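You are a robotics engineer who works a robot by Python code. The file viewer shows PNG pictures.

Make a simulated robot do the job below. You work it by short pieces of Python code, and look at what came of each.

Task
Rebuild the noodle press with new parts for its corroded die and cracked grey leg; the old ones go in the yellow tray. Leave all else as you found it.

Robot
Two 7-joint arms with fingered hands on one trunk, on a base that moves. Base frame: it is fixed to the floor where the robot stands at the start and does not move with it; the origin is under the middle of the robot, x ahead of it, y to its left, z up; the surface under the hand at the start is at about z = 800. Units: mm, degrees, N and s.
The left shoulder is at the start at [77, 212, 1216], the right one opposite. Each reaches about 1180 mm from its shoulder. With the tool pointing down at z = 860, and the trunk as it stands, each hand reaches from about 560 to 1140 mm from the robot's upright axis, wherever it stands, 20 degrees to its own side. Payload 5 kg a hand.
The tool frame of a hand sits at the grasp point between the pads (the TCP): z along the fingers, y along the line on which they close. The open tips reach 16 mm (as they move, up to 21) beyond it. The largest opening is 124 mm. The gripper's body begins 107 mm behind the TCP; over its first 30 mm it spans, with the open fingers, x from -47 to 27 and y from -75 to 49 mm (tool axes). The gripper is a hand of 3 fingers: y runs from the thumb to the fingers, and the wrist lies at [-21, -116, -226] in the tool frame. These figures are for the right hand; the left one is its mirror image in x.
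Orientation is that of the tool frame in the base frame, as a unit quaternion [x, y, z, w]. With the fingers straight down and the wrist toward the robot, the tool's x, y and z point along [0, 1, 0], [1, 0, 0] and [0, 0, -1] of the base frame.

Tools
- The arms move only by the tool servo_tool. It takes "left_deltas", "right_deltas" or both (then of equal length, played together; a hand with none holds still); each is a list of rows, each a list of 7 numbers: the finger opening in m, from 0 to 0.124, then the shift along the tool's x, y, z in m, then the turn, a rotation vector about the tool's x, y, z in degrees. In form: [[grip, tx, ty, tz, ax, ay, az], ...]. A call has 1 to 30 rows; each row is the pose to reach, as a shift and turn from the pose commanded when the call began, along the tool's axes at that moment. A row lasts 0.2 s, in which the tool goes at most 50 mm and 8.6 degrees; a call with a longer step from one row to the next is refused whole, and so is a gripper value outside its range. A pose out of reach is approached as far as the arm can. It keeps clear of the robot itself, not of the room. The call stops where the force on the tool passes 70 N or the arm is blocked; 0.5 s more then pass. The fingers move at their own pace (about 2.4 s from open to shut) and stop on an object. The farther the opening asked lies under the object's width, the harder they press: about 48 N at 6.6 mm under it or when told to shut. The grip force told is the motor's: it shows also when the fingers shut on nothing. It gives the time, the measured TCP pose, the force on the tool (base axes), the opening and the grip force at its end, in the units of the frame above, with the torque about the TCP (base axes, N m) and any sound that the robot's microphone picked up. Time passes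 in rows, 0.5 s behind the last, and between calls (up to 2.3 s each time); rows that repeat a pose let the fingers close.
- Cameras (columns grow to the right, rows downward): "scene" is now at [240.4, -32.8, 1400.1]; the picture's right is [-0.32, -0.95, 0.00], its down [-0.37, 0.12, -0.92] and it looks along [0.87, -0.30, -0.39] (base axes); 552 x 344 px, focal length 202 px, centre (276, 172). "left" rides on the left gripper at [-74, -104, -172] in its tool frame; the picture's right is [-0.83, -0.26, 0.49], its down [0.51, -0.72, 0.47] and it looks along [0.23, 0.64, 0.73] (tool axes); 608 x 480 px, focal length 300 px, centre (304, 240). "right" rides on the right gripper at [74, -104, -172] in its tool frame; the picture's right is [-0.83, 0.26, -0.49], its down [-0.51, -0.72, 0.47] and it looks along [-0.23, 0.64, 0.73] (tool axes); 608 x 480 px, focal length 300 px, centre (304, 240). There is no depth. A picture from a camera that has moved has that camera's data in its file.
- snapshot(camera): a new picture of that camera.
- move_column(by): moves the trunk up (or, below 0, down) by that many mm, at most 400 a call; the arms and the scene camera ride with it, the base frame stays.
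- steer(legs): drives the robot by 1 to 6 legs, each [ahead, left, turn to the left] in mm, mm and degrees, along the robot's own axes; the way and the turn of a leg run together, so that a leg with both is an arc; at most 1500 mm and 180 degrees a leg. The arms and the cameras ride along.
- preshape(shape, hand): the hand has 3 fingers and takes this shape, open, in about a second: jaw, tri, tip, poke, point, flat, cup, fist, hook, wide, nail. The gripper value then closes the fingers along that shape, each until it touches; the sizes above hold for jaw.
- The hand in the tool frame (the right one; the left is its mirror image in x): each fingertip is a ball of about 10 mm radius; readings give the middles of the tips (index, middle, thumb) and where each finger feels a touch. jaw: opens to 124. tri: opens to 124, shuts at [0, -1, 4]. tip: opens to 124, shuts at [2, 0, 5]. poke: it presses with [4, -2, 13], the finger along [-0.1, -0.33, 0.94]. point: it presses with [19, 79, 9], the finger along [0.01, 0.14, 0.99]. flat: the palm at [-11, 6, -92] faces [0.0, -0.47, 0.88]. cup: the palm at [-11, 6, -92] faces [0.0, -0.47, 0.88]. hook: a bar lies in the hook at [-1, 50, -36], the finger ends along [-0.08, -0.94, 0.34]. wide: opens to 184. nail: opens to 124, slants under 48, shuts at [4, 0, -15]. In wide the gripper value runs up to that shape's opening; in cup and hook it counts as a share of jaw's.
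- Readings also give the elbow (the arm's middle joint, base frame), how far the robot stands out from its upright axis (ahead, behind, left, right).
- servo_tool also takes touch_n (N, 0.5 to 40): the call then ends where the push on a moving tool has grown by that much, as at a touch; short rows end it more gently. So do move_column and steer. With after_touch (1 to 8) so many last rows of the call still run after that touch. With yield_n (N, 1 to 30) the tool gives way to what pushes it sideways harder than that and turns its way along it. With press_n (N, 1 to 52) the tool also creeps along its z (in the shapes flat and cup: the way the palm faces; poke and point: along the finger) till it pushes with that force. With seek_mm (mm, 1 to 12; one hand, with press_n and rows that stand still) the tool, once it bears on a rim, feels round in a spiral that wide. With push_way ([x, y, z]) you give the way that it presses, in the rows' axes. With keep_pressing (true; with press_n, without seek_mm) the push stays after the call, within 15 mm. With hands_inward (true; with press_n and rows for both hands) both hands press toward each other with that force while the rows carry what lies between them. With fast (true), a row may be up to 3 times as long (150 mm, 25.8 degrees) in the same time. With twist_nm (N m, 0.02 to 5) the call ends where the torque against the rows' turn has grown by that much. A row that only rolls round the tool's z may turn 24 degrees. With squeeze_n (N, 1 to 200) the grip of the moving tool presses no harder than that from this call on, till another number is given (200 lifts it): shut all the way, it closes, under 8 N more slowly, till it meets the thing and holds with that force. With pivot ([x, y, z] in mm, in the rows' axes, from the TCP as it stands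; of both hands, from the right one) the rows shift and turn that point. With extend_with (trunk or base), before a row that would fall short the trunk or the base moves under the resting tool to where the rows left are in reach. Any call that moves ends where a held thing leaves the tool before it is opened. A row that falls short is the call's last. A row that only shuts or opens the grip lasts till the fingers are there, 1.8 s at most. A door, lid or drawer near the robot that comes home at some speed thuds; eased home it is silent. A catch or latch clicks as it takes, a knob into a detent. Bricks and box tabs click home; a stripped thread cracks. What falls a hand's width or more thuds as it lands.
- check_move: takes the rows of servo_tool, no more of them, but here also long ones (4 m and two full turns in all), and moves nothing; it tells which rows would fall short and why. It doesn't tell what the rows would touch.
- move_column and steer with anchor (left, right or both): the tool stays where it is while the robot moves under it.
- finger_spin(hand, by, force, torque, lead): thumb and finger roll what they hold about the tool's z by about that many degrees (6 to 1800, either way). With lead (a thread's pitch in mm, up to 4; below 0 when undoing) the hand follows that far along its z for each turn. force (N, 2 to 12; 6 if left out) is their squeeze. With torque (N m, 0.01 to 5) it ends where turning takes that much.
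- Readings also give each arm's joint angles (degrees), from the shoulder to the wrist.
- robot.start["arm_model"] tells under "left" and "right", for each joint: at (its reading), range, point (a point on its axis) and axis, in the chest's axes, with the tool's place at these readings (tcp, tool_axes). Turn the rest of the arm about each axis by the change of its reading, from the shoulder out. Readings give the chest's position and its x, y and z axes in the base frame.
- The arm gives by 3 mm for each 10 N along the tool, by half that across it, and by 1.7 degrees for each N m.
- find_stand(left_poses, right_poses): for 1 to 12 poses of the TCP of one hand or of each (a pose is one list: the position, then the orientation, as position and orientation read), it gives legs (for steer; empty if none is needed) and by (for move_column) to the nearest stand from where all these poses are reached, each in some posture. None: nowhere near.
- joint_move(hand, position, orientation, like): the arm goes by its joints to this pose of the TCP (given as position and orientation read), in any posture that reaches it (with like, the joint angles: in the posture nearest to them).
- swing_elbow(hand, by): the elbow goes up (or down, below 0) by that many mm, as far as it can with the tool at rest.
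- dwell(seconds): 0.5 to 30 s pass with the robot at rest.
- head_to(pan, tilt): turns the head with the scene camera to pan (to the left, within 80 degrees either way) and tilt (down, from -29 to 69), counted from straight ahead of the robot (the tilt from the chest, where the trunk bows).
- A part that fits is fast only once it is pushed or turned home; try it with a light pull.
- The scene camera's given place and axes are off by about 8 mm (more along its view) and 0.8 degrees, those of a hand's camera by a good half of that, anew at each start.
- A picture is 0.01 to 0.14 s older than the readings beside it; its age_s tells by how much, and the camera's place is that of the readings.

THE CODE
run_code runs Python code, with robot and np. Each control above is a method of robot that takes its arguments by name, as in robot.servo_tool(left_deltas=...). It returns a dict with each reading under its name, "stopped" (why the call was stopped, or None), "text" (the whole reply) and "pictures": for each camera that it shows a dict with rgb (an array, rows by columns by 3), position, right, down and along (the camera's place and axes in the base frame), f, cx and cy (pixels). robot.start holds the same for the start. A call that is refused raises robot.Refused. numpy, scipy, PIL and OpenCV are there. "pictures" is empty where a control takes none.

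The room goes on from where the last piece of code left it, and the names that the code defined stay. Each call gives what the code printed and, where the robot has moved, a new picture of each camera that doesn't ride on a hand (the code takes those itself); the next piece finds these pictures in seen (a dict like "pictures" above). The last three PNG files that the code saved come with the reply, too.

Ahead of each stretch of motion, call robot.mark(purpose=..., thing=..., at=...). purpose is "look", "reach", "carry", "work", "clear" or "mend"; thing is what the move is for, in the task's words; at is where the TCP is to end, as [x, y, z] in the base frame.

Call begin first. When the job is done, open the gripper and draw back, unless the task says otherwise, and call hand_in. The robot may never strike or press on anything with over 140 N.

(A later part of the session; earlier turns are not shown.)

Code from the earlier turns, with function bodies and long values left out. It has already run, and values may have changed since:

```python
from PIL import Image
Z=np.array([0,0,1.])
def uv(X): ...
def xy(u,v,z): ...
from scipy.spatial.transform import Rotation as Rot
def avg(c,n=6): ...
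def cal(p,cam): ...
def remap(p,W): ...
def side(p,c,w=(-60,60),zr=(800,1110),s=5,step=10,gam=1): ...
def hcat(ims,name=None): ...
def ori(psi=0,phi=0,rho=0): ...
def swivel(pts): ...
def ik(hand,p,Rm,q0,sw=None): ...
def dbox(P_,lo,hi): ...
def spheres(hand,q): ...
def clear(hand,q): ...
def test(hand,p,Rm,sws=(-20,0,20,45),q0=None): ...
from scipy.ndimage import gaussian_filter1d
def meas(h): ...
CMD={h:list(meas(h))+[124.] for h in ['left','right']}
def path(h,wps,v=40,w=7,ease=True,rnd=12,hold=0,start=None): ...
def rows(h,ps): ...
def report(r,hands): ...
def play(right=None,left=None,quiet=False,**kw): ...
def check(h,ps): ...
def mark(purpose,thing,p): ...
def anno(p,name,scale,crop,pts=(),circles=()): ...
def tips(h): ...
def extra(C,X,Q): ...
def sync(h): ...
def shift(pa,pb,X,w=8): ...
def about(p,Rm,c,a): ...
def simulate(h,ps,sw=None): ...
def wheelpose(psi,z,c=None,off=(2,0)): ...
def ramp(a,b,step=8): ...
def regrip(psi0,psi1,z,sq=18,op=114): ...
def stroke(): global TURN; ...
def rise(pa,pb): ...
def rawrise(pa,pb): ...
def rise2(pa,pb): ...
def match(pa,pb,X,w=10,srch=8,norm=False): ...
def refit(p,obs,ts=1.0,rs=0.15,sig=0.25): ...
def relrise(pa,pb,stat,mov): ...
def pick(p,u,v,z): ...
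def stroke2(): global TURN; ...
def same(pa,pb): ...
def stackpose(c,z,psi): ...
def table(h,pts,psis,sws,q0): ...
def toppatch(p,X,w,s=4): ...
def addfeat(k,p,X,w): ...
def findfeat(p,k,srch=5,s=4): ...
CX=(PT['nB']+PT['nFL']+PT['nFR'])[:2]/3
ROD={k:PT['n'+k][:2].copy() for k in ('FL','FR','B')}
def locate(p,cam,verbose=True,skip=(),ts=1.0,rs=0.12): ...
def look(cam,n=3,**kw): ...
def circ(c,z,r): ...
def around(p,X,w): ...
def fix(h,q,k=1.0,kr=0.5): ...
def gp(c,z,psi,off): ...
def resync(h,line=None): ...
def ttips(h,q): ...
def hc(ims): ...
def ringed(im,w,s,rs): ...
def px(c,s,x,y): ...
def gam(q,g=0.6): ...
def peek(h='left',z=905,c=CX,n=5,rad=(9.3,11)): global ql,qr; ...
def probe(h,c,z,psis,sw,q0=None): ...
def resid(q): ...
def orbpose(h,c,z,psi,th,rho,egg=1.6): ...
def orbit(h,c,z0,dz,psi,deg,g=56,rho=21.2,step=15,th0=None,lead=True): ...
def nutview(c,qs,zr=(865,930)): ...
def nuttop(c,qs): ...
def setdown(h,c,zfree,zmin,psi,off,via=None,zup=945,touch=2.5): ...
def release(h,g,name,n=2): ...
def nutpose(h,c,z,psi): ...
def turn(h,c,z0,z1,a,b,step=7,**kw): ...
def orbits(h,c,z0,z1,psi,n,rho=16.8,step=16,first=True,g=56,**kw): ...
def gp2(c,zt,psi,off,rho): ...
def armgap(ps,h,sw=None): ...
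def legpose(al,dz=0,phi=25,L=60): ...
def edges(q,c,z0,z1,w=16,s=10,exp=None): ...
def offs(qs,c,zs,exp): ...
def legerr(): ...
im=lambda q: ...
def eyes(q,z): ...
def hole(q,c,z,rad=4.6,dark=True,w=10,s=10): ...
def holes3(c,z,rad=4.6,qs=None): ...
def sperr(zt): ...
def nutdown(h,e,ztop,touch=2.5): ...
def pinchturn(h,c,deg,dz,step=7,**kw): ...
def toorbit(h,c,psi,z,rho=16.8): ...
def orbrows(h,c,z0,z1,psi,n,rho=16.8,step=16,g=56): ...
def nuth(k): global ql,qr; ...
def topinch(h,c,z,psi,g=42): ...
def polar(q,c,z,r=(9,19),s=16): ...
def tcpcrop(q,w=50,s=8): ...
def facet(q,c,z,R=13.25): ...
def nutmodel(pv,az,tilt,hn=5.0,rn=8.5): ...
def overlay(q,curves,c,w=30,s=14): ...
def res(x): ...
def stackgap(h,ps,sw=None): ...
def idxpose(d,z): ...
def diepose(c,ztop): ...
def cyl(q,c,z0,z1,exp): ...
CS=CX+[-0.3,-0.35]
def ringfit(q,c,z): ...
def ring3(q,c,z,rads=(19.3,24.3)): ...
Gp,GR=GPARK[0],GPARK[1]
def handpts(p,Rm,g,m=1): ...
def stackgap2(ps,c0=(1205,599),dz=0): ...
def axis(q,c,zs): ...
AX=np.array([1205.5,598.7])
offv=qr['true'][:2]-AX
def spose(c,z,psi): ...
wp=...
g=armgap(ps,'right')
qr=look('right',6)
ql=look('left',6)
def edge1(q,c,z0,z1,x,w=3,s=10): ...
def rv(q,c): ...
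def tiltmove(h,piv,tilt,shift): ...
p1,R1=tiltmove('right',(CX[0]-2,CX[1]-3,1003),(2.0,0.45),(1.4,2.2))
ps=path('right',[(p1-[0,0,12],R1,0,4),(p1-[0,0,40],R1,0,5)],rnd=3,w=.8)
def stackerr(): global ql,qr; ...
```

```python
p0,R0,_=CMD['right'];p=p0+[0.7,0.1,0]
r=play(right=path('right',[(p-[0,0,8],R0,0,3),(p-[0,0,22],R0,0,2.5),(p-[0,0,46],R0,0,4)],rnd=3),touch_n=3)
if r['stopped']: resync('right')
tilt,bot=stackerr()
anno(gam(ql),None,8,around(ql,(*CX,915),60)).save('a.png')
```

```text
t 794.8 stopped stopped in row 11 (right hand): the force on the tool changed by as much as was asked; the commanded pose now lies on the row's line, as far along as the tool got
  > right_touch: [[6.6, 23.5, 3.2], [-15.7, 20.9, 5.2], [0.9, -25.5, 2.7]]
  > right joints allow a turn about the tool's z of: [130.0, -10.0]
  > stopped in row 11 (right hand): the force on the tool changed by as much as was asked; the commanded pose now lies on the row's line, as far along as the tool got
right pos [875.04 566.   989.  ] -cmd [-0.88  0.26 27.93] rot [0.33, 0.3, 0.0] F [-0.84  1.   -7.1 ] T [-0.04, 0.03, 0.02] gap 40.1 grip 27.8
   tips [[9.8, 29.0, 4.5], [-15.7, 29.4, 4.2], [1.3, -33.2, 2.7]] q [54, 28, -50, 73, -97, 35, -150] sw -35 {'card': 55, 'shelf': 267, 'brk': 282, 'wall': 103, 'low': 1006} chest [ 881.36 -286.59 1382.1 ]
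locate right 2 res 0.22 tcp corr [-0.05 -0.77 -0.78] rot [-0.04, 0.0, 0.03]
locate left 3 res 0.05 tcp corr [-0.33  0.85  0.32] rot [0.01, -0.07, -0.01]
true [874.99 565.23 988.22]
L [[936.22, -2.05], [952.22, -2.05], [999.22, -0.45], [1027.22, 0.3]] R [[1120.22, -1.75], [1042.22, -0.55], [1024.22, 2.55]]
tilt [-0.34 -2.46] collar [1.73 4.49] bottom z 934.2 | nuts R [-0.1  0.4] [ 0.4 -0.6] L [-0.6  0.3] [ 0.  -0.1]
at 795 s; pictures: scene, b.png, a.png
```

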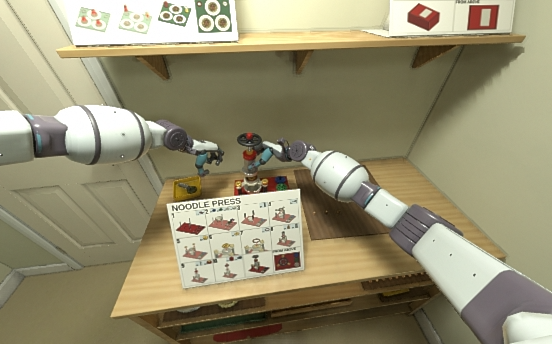

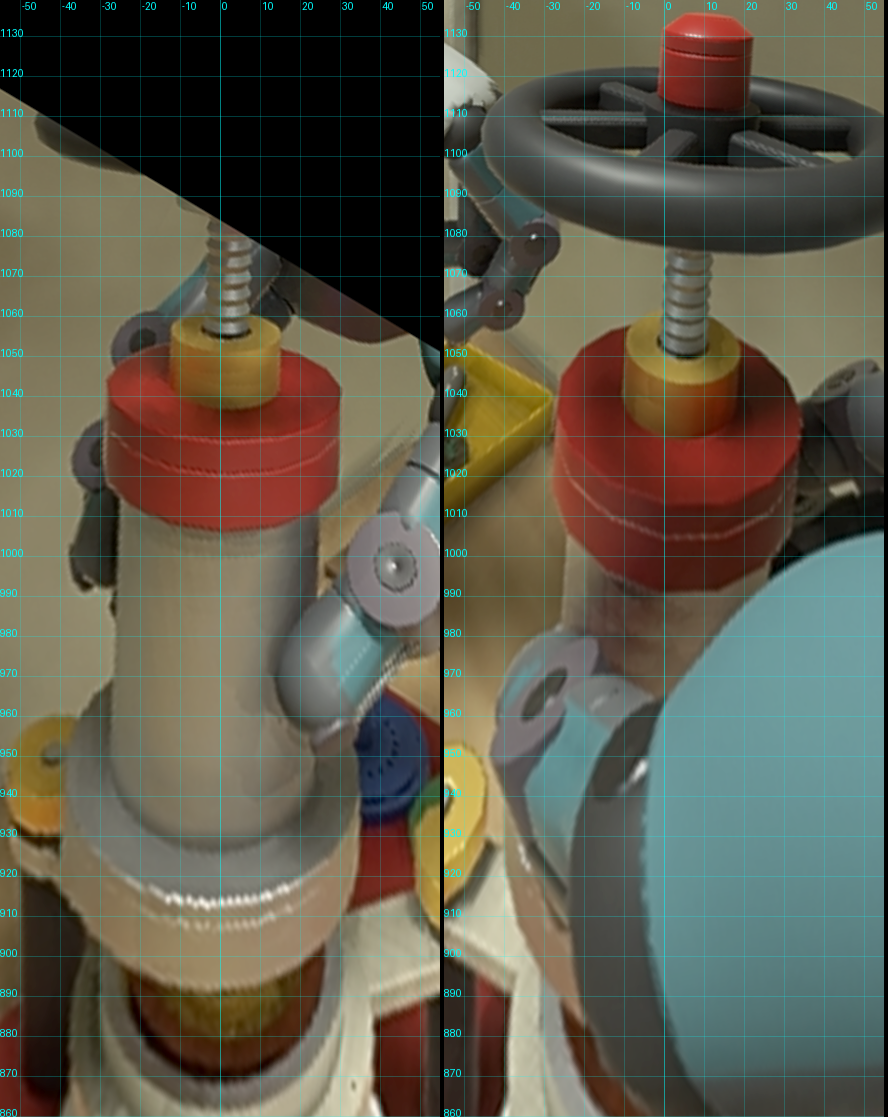

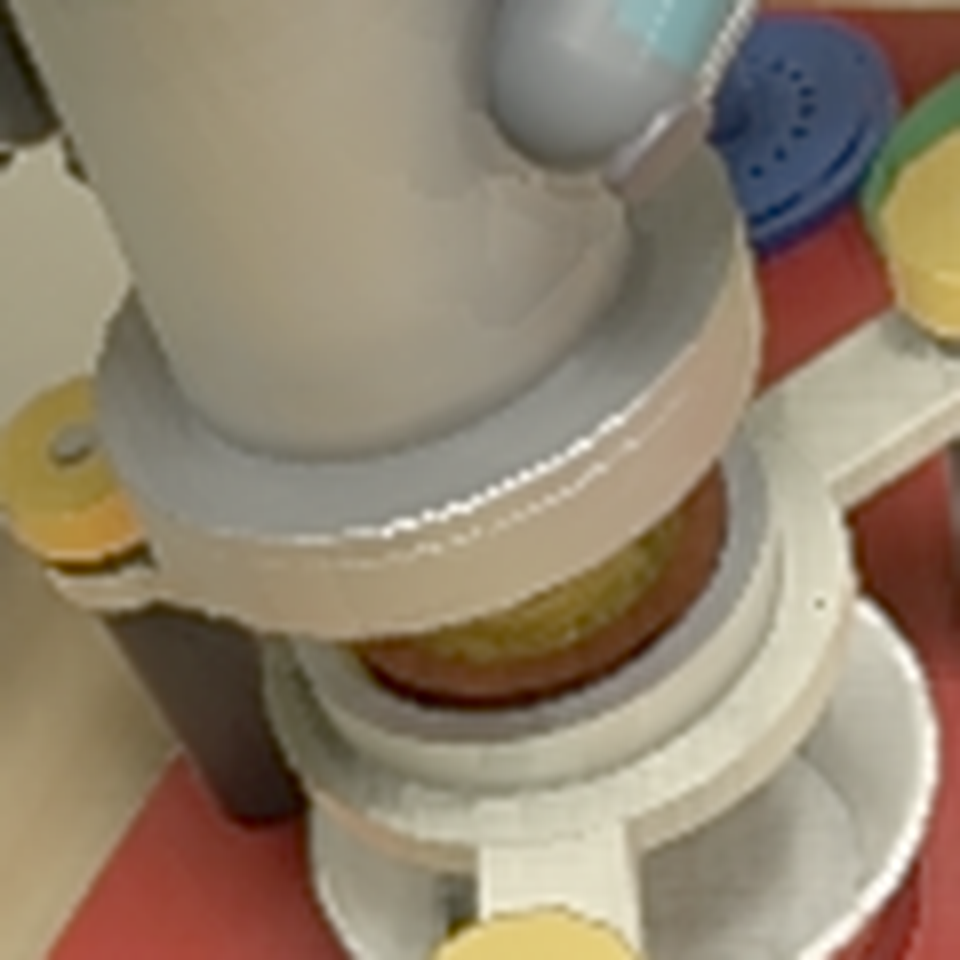

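```python
p0,R0,_=CMD['right'];p0=p0.copy();p0[2]=meas('right')[0][2]-2.5
CMD['right'][0]=p0
mark('mend','barrel of the noodle press',p0+[0,0,12])
r=play(right=path('right',[(p0+[0,0,12],R0,0,3)],rnd=0))
def stackerr(pre=(0,0)):
    """pre: rough lean (deg) across the left and the right view, to centre the edge search"""
    global ql,qr
    qr=look('right',6);ql=look('left',6);d=qr['true'][2]-1049.0;print('true',qr['true'])
    def e(q,z,rad,ln):
        s=np.tan(np.radians(ln))*(z-1049);c=CX+s*rv(q,CX);m,wd,_=edges(q,c,z+d-5,z+d+5,w=rad+6,exp=rad);return (z+d,m+s,wd)
    L=[e(ql,z,rad,pre[0]) for z,rad in ((997,37),(1013,25.2),(1060,25.2),(1088,30.4)) if z+d<1060]
    R_=[e(qr,z,rad,pre[1]) for z,rad in ((1181,11.2),(1103,14.4),(1085,30.6))]
    print('L',np.round(L,1).tolist(),'R',np.round(R_,1).tolist());L=np.array(L);R_=np.array(R_)
    a=np.polyfit(L[:,0],L[:,1],1);b=np.polyfit(R_[:,0],R_[:,1],1);M=np.array([rv(ql,CX),rv(qr,CX)])
    tilt=np.degrees(np.linalg.solve(M,[a[0],b[0]]));bot=np.linalg.solve(M,[np.polyval(a,1005+d),np.polyval(b,1005+d)])
    print('tilt',tilt,'collar',bot,'bottom z %.1f'%(995+d),'| nuts R',hole(qr,ROD['FL'],905.5,4.1),hole(qr,ROD['FR'],905.5,4.1),'L',hole(ql,ROD['FL'],905.5,4.1),hole(ql,ROD['FR'],905.5,4.1))
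    hcat([side(q,CX,w=(-55,55),zr=(860,1200+d),s=4,step=10,gam=.8) for q in (ql,qr)],'b.png');return tilt,bot
tilt,bot=stackerr((1.3,4.3))
hcat([anno(gam(ql),None,8,around(ql,(*CX,915),60)),anno(gam(qr),None,8,around(qr,(*CX,905),60))],'a.png')
```

```text
t 796.4 stopped None
  > right_touch: [[7.2, 23.0, 2.9], [-16.1, 22.5, 5.4], [-0.9, -24.8, 2.5]]
  > right joints allow a turn about the tool's z of: [130.0, -10.0]
right pos [ 875.17  566.34 1002.6 ] -cmd [-0.75  0.6   4.1 ] rot [0.51, 0.09, -0.05] F [ 1.09 -0.32 -8.9 ] T [-0.0, 0.02, 0.01] gap 39.6 grip 28.1
   tips [[9.8, 29.0, 4.5], [-15.7, 29.4, 4.2], [0.2, -31.9, 2.8]] q [55, 28, -50, 74, -97, 35, -148] sw -34 {'card': 59, 'shelf': 255, 'brk': 273, 'wall': 103, 'low': 1018} chest [ 881.42 -286.67 1382.1 ]
locate right too few ['gL']
locate left 3 res 0.07 tcp corr [ 0.34 -0.62  0.03] rot [0.01, 0.05, -0.01]
true [ 875.17  566.34 1002.6 ]
L [[950.6, -3.1, 73.9], [966.6, -2.4, 50.1], [1013.6, -0.4, 50.0], [1041.6, 0.7, 59.3]] R [[1134.6, 8.6, 23.2], [1056.6, 4.1, 28.8], [1038.6, 3.2, 61.7]]
tilt [4.21 0.6 ] collar [-3.08  0.91] bottom z 948.6 | nuts R [0.3 0.2] [ 0.6 -0.5] L [-0.6  0.2] [-0.2 -0.3]
at 796 s; pictures: scene, b.png, a.png
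```

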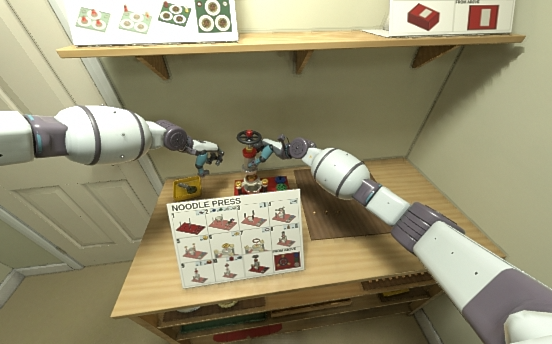

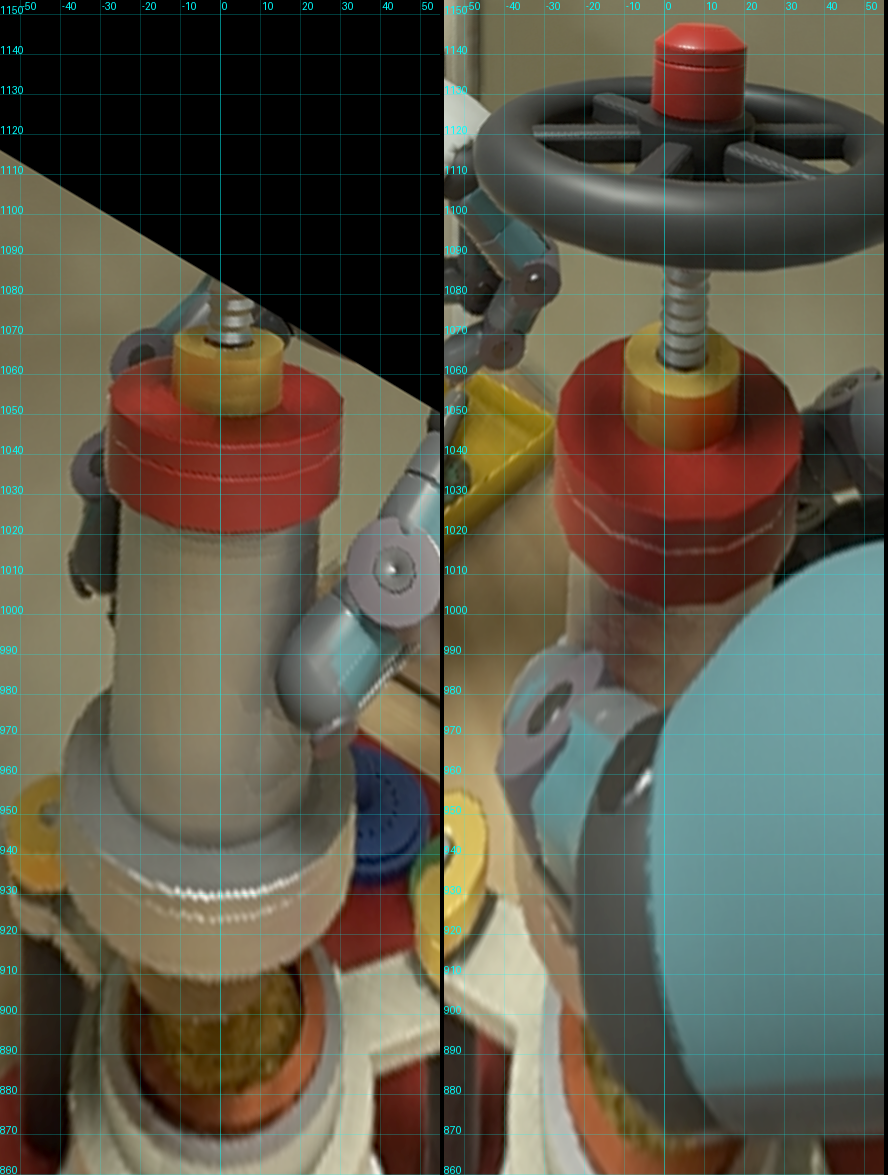

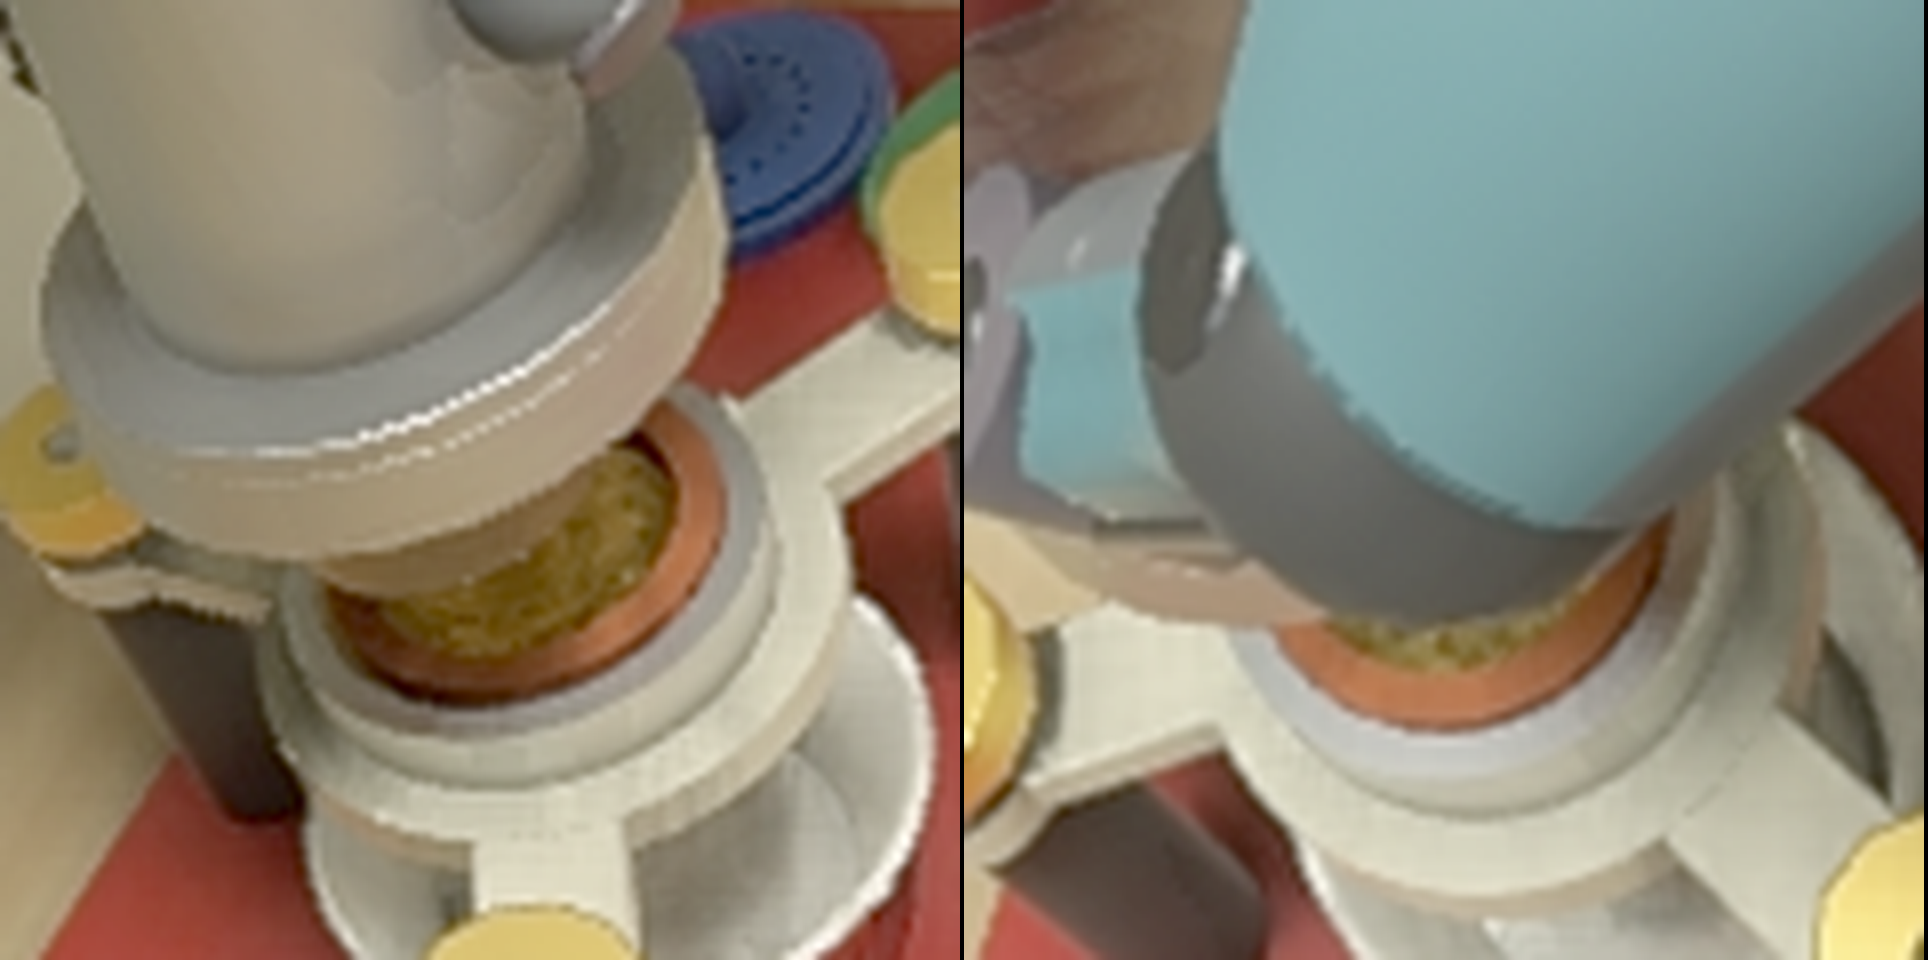

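```python
ql=look('left',16);s0=avg('scene',16);s0,_=locate(s0,'scene')
a=side(ql,CX,w=(-40,40),zr=(870,935),s=14,step=5,gam=.6)
b=side(s0,CX,w=(-60,60),zr=(850,1010),s=5.7,step=10,gam=.8)
hcat([a,b],'a.png');print(uv(s0['position']))
print(r['text'])
```

```text
locate left 3 res 0.07 tcp corr [ 0.34 -0.62  0.03] rot [0.01, 0.05, -0.01]
locate scene too few []
[ 895.52 -155.61 1542.99]
time_s: 796.4
left_position: [897.2, 25.5, 982.9]
left_orientation: [0.581, 0.814, -0.001, -0.001]
left_wrist_force: [-0.9, 0.2, -0.2]
left_wrist_torque: [0.02, 0.01, -0.02]
left_finger_gap: 44.5
left_grasp_force: 0.2
left_shape: nail
left_fingertips: [[-4.7, 32.3, -14.2], [12.6, -4.6, -56.7], [-1.6, -34.0, -16.0]]
left_joint angles: [102.3, 37.2, -121.1, 80.1, 94.6, -27.0, 8.0]
left_elbow: [404.0, -128.9, 1402.8]
right_position: [1041.1, -52.6, 1002.6]
right_orientation: [0.239, 0.85, 0.135, -0.45]
right_wrist_force: [0.7, -0.9, -8.9]
right_wrist_torque: [0.01, 0.02, 0.01]
right_finger_gap: 39.6
right_grasp_force: 28.1
right_shape: jaw
right_fingertips: [[9.8, 29.0, 4.5], [-15.7, 29.4, 4.2], [0.2, -31.9, 2.8]]
right_touch: [[7.2, 23.0, 2.9], [-16.1, 22.5, 5.4], [-0.9, -24.8, 2.5]]
right_joint angles: [54.7, 28.0, -50.4, 74.0, -97.4, 35.1, -148.4]
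right_elbow: [1093.2, -697.4, 1105.5]
right joints allow a turn about the tool's z of: [130.0, -10.0]
trunk travel left (down, up): [-564.0, 0.0]
robot x, y, heading: [556.8, -730.4, 54.3]
stands out: [916.0, 260.0, 572.0, 509.0]
chest position: [547.2, -748.1, 1382.1]
chest axes: [[0.5794, 0.8066, -0.1169], [-0.8122, 0.5834, -0.0001], [0.0681, 0.095, 0.9931]]
head pan, tilt: [-8.1, 40.0]
at 796 s; pictures: a.png
```

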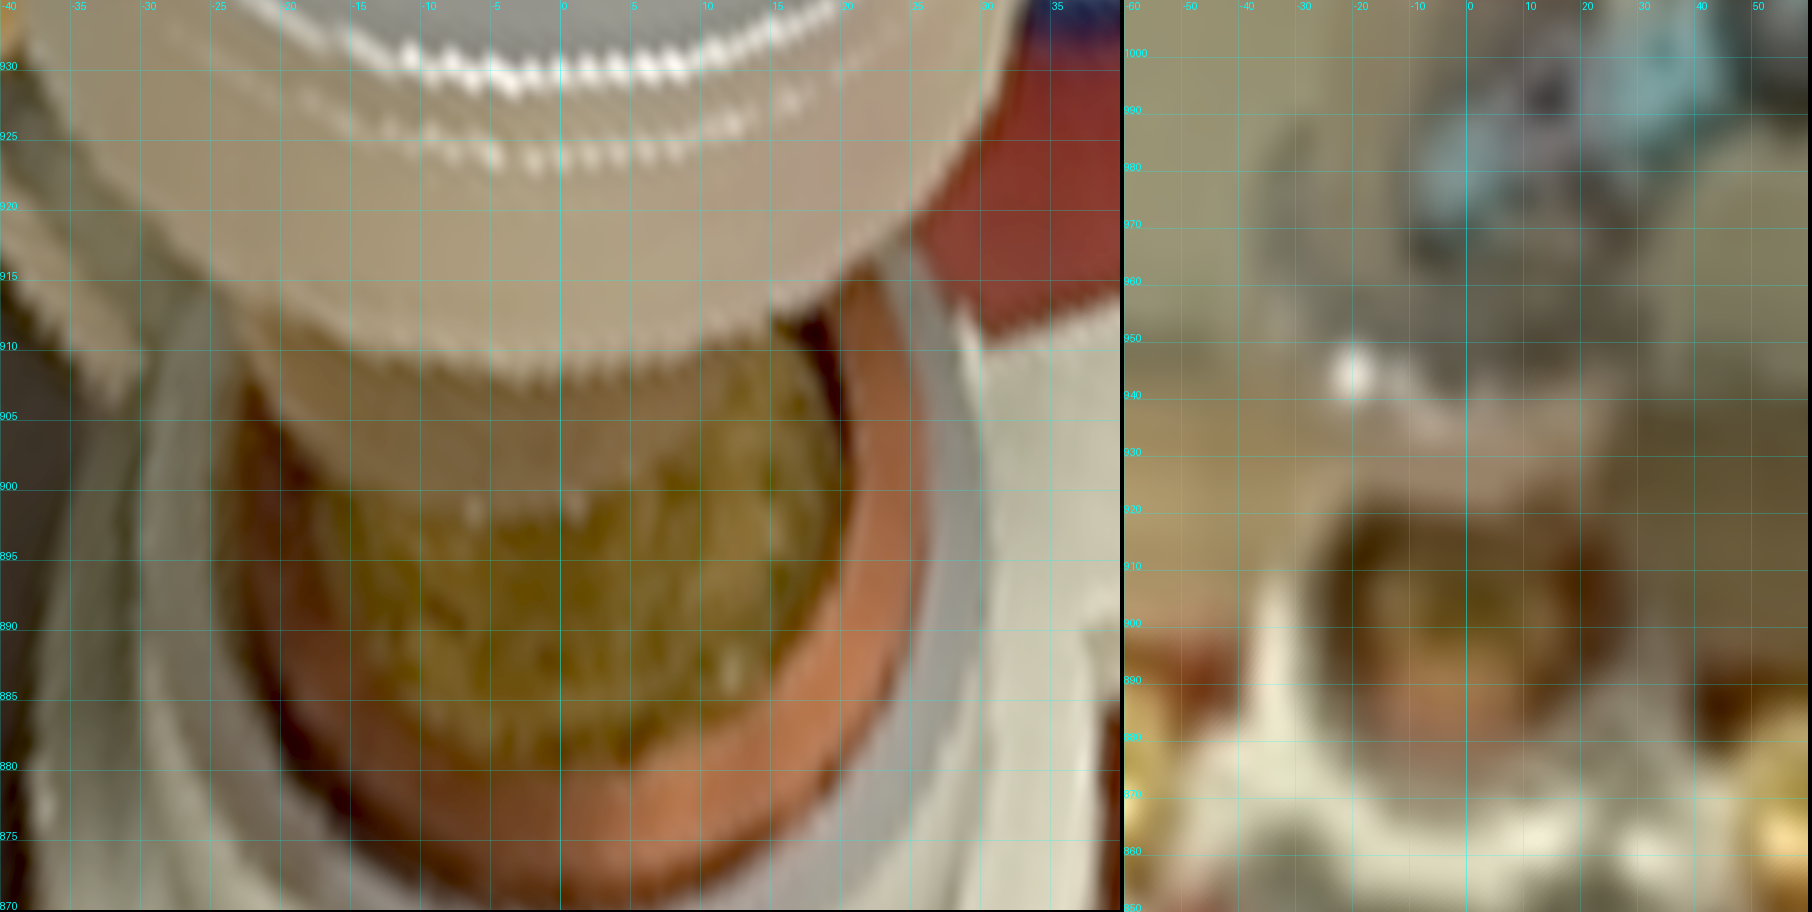

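```python
p1,R1=tiltmove('right',(*(CX+bot),958.6),(4.1,0.6),np.array([-0.3,-0.35])-bot)
print(p1,CMD['right'][0]);simulate('right',[(p1-[0,0,d],R1,0) for d in (0,20,40,56)])
mark('mend','barrel of the noodle press',p1-[0,0,12])
r=play(right=path('right',[(p1-[0,0,4],R1,0,1.5)],rnd=0,w=1.2),touch_n=4)
tilt,bot=stackerr()
hcat([side(ql,CX,w=(-40,40),zr=(870,935),s=14,step=5,gam=.6)],'a.png')
```

```text
[875.84 564.06 998.68] [875.92 565.74 998.5 ]
right n 4 worst {'card': 43, 'shelf': 252, 'brk': 267, 'wall': 105, 'low': 965} ikerr 0.0 qend [  53.   26.  -52.   71. -100.   34. -151.]
t 797.7 stopped None
  > right_touch: [[6.9, 22.6, 3.6], [-15.9, 22.7, 4.7], [-1.1, -25.1, 2.5]]
  > right joints allow a turn about the tool's z of: [130.0, -10.0]
right pos [874.79 565.32 999.  ] -cmd [-1.05  1.26  4.32] rot [0.5, 0.32, -0.05] F [-0.02 -1.   -9.2 ] T [0.0, -0.04, -0.02] gap 39.6 grip 27.8
   tips [[9.8, 29.0, 4.5], [-15.7, 29.4, 4.2], [0.2, -31.9, 2.8]] q [56, 29, -52, 76, -103, 36, -144] sw -33 {'card': 57, 'shelf': 253, 'brk': 268, 'wall': 105, 'low': 1022} chest [ 881.42 -286.67 1382.1 ]
locate right 3 res 0.20 tcp corr [-0.3  -0.86 -0.81] rot [-0.05, -0.03, 0.02]
locate left 3 res 0.05 tcp corr [ 0.43 -0.53  0.04] rot [0.01, 0.05, -0.01]
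true [874.48 564.46 998.19]
L [[946.2, 0.4, 73.2], [962.2, -0.1, 49.4], [1009.2, 0.5, 50.6], [1037.2, 0.5, 60.3]] R [[1130.2, -1.5, 22.3], [1052.2, -1.0, 28.5], [1034.2, -0.7, 60.9]]
tilt [-0.16 -0.47] collar [-0.01 -0.2 ] bottom z 944.2 | nuts R [0.8 0.7] [ 0.3 -0.7] L [0. 0.] [-0.1  0. ]
at 798 s; pictures: scene, b.png, a.png
```

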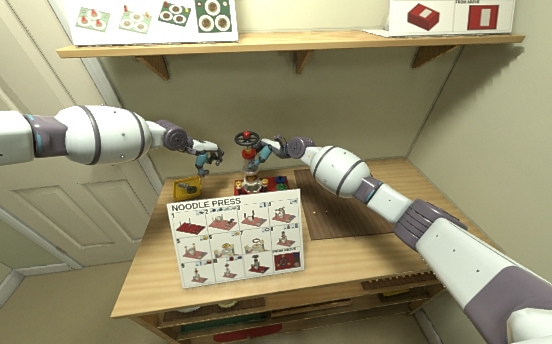

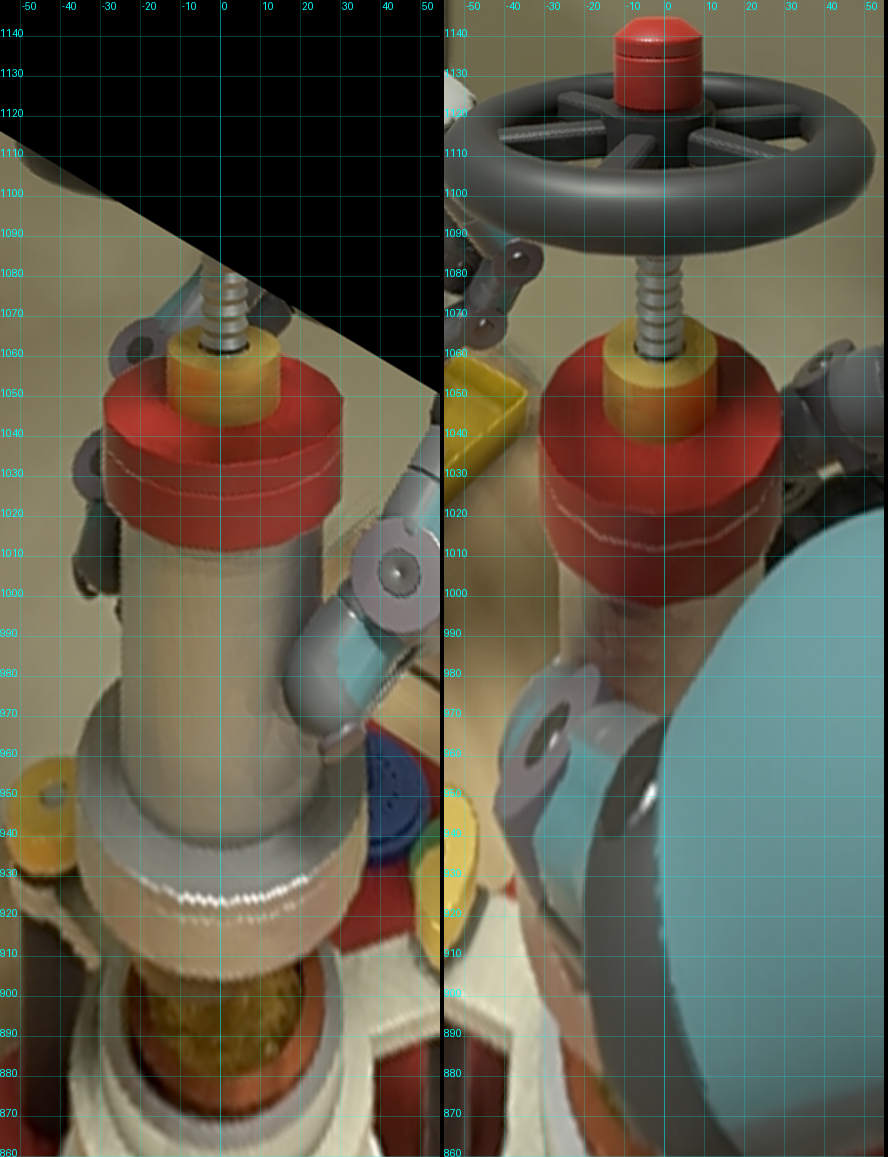

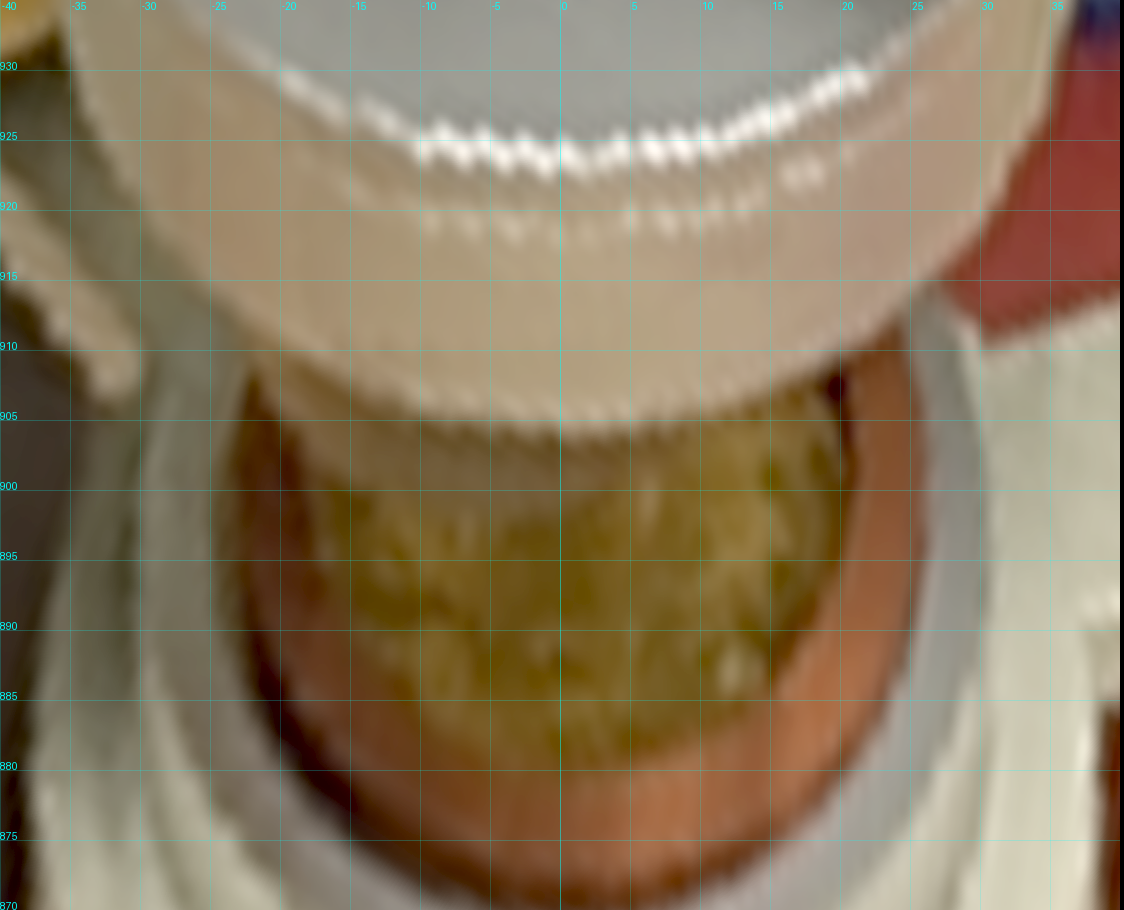

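```python
import inspect
ql=look('left',8);qr=look('right',8)
s=avg('scene',8); s,_=locate(s,'scene')
print(uv(ql['position']),uv(qr['position']),uv(s['position']),qr['true'],ql['true'])
hcat([side(q,CX,w=(-55,55),zr=(860,1000),s=7,step=10,gam=.7) for q in (ql,s)],'a.png')
hcat([anno(gam(ql),None,1.5,(0,0,608,480)),anno(gam(qr),None,1.5,(0,0,608,480))],'b.png')
```

```text
locate left 3 res 0.05 tcp corr [ 0.42 -0.53  0.04] rot [0.01, 0.05, -0.01]
locate right 3 res 0.20 tcp corr [-0.3  -0.86 -0.81] rot [-0.05, -0.03, 0.02]
locate scene too few []
[ 714.08  417.56 1153.81] [ 976.96  460.41 1160.27] [ 895.58 -155.69 1542.99] [874.48 564.46 998.19] [713.28 545.03 983.24]
at 798 s; pictures: a.png, b.png
```

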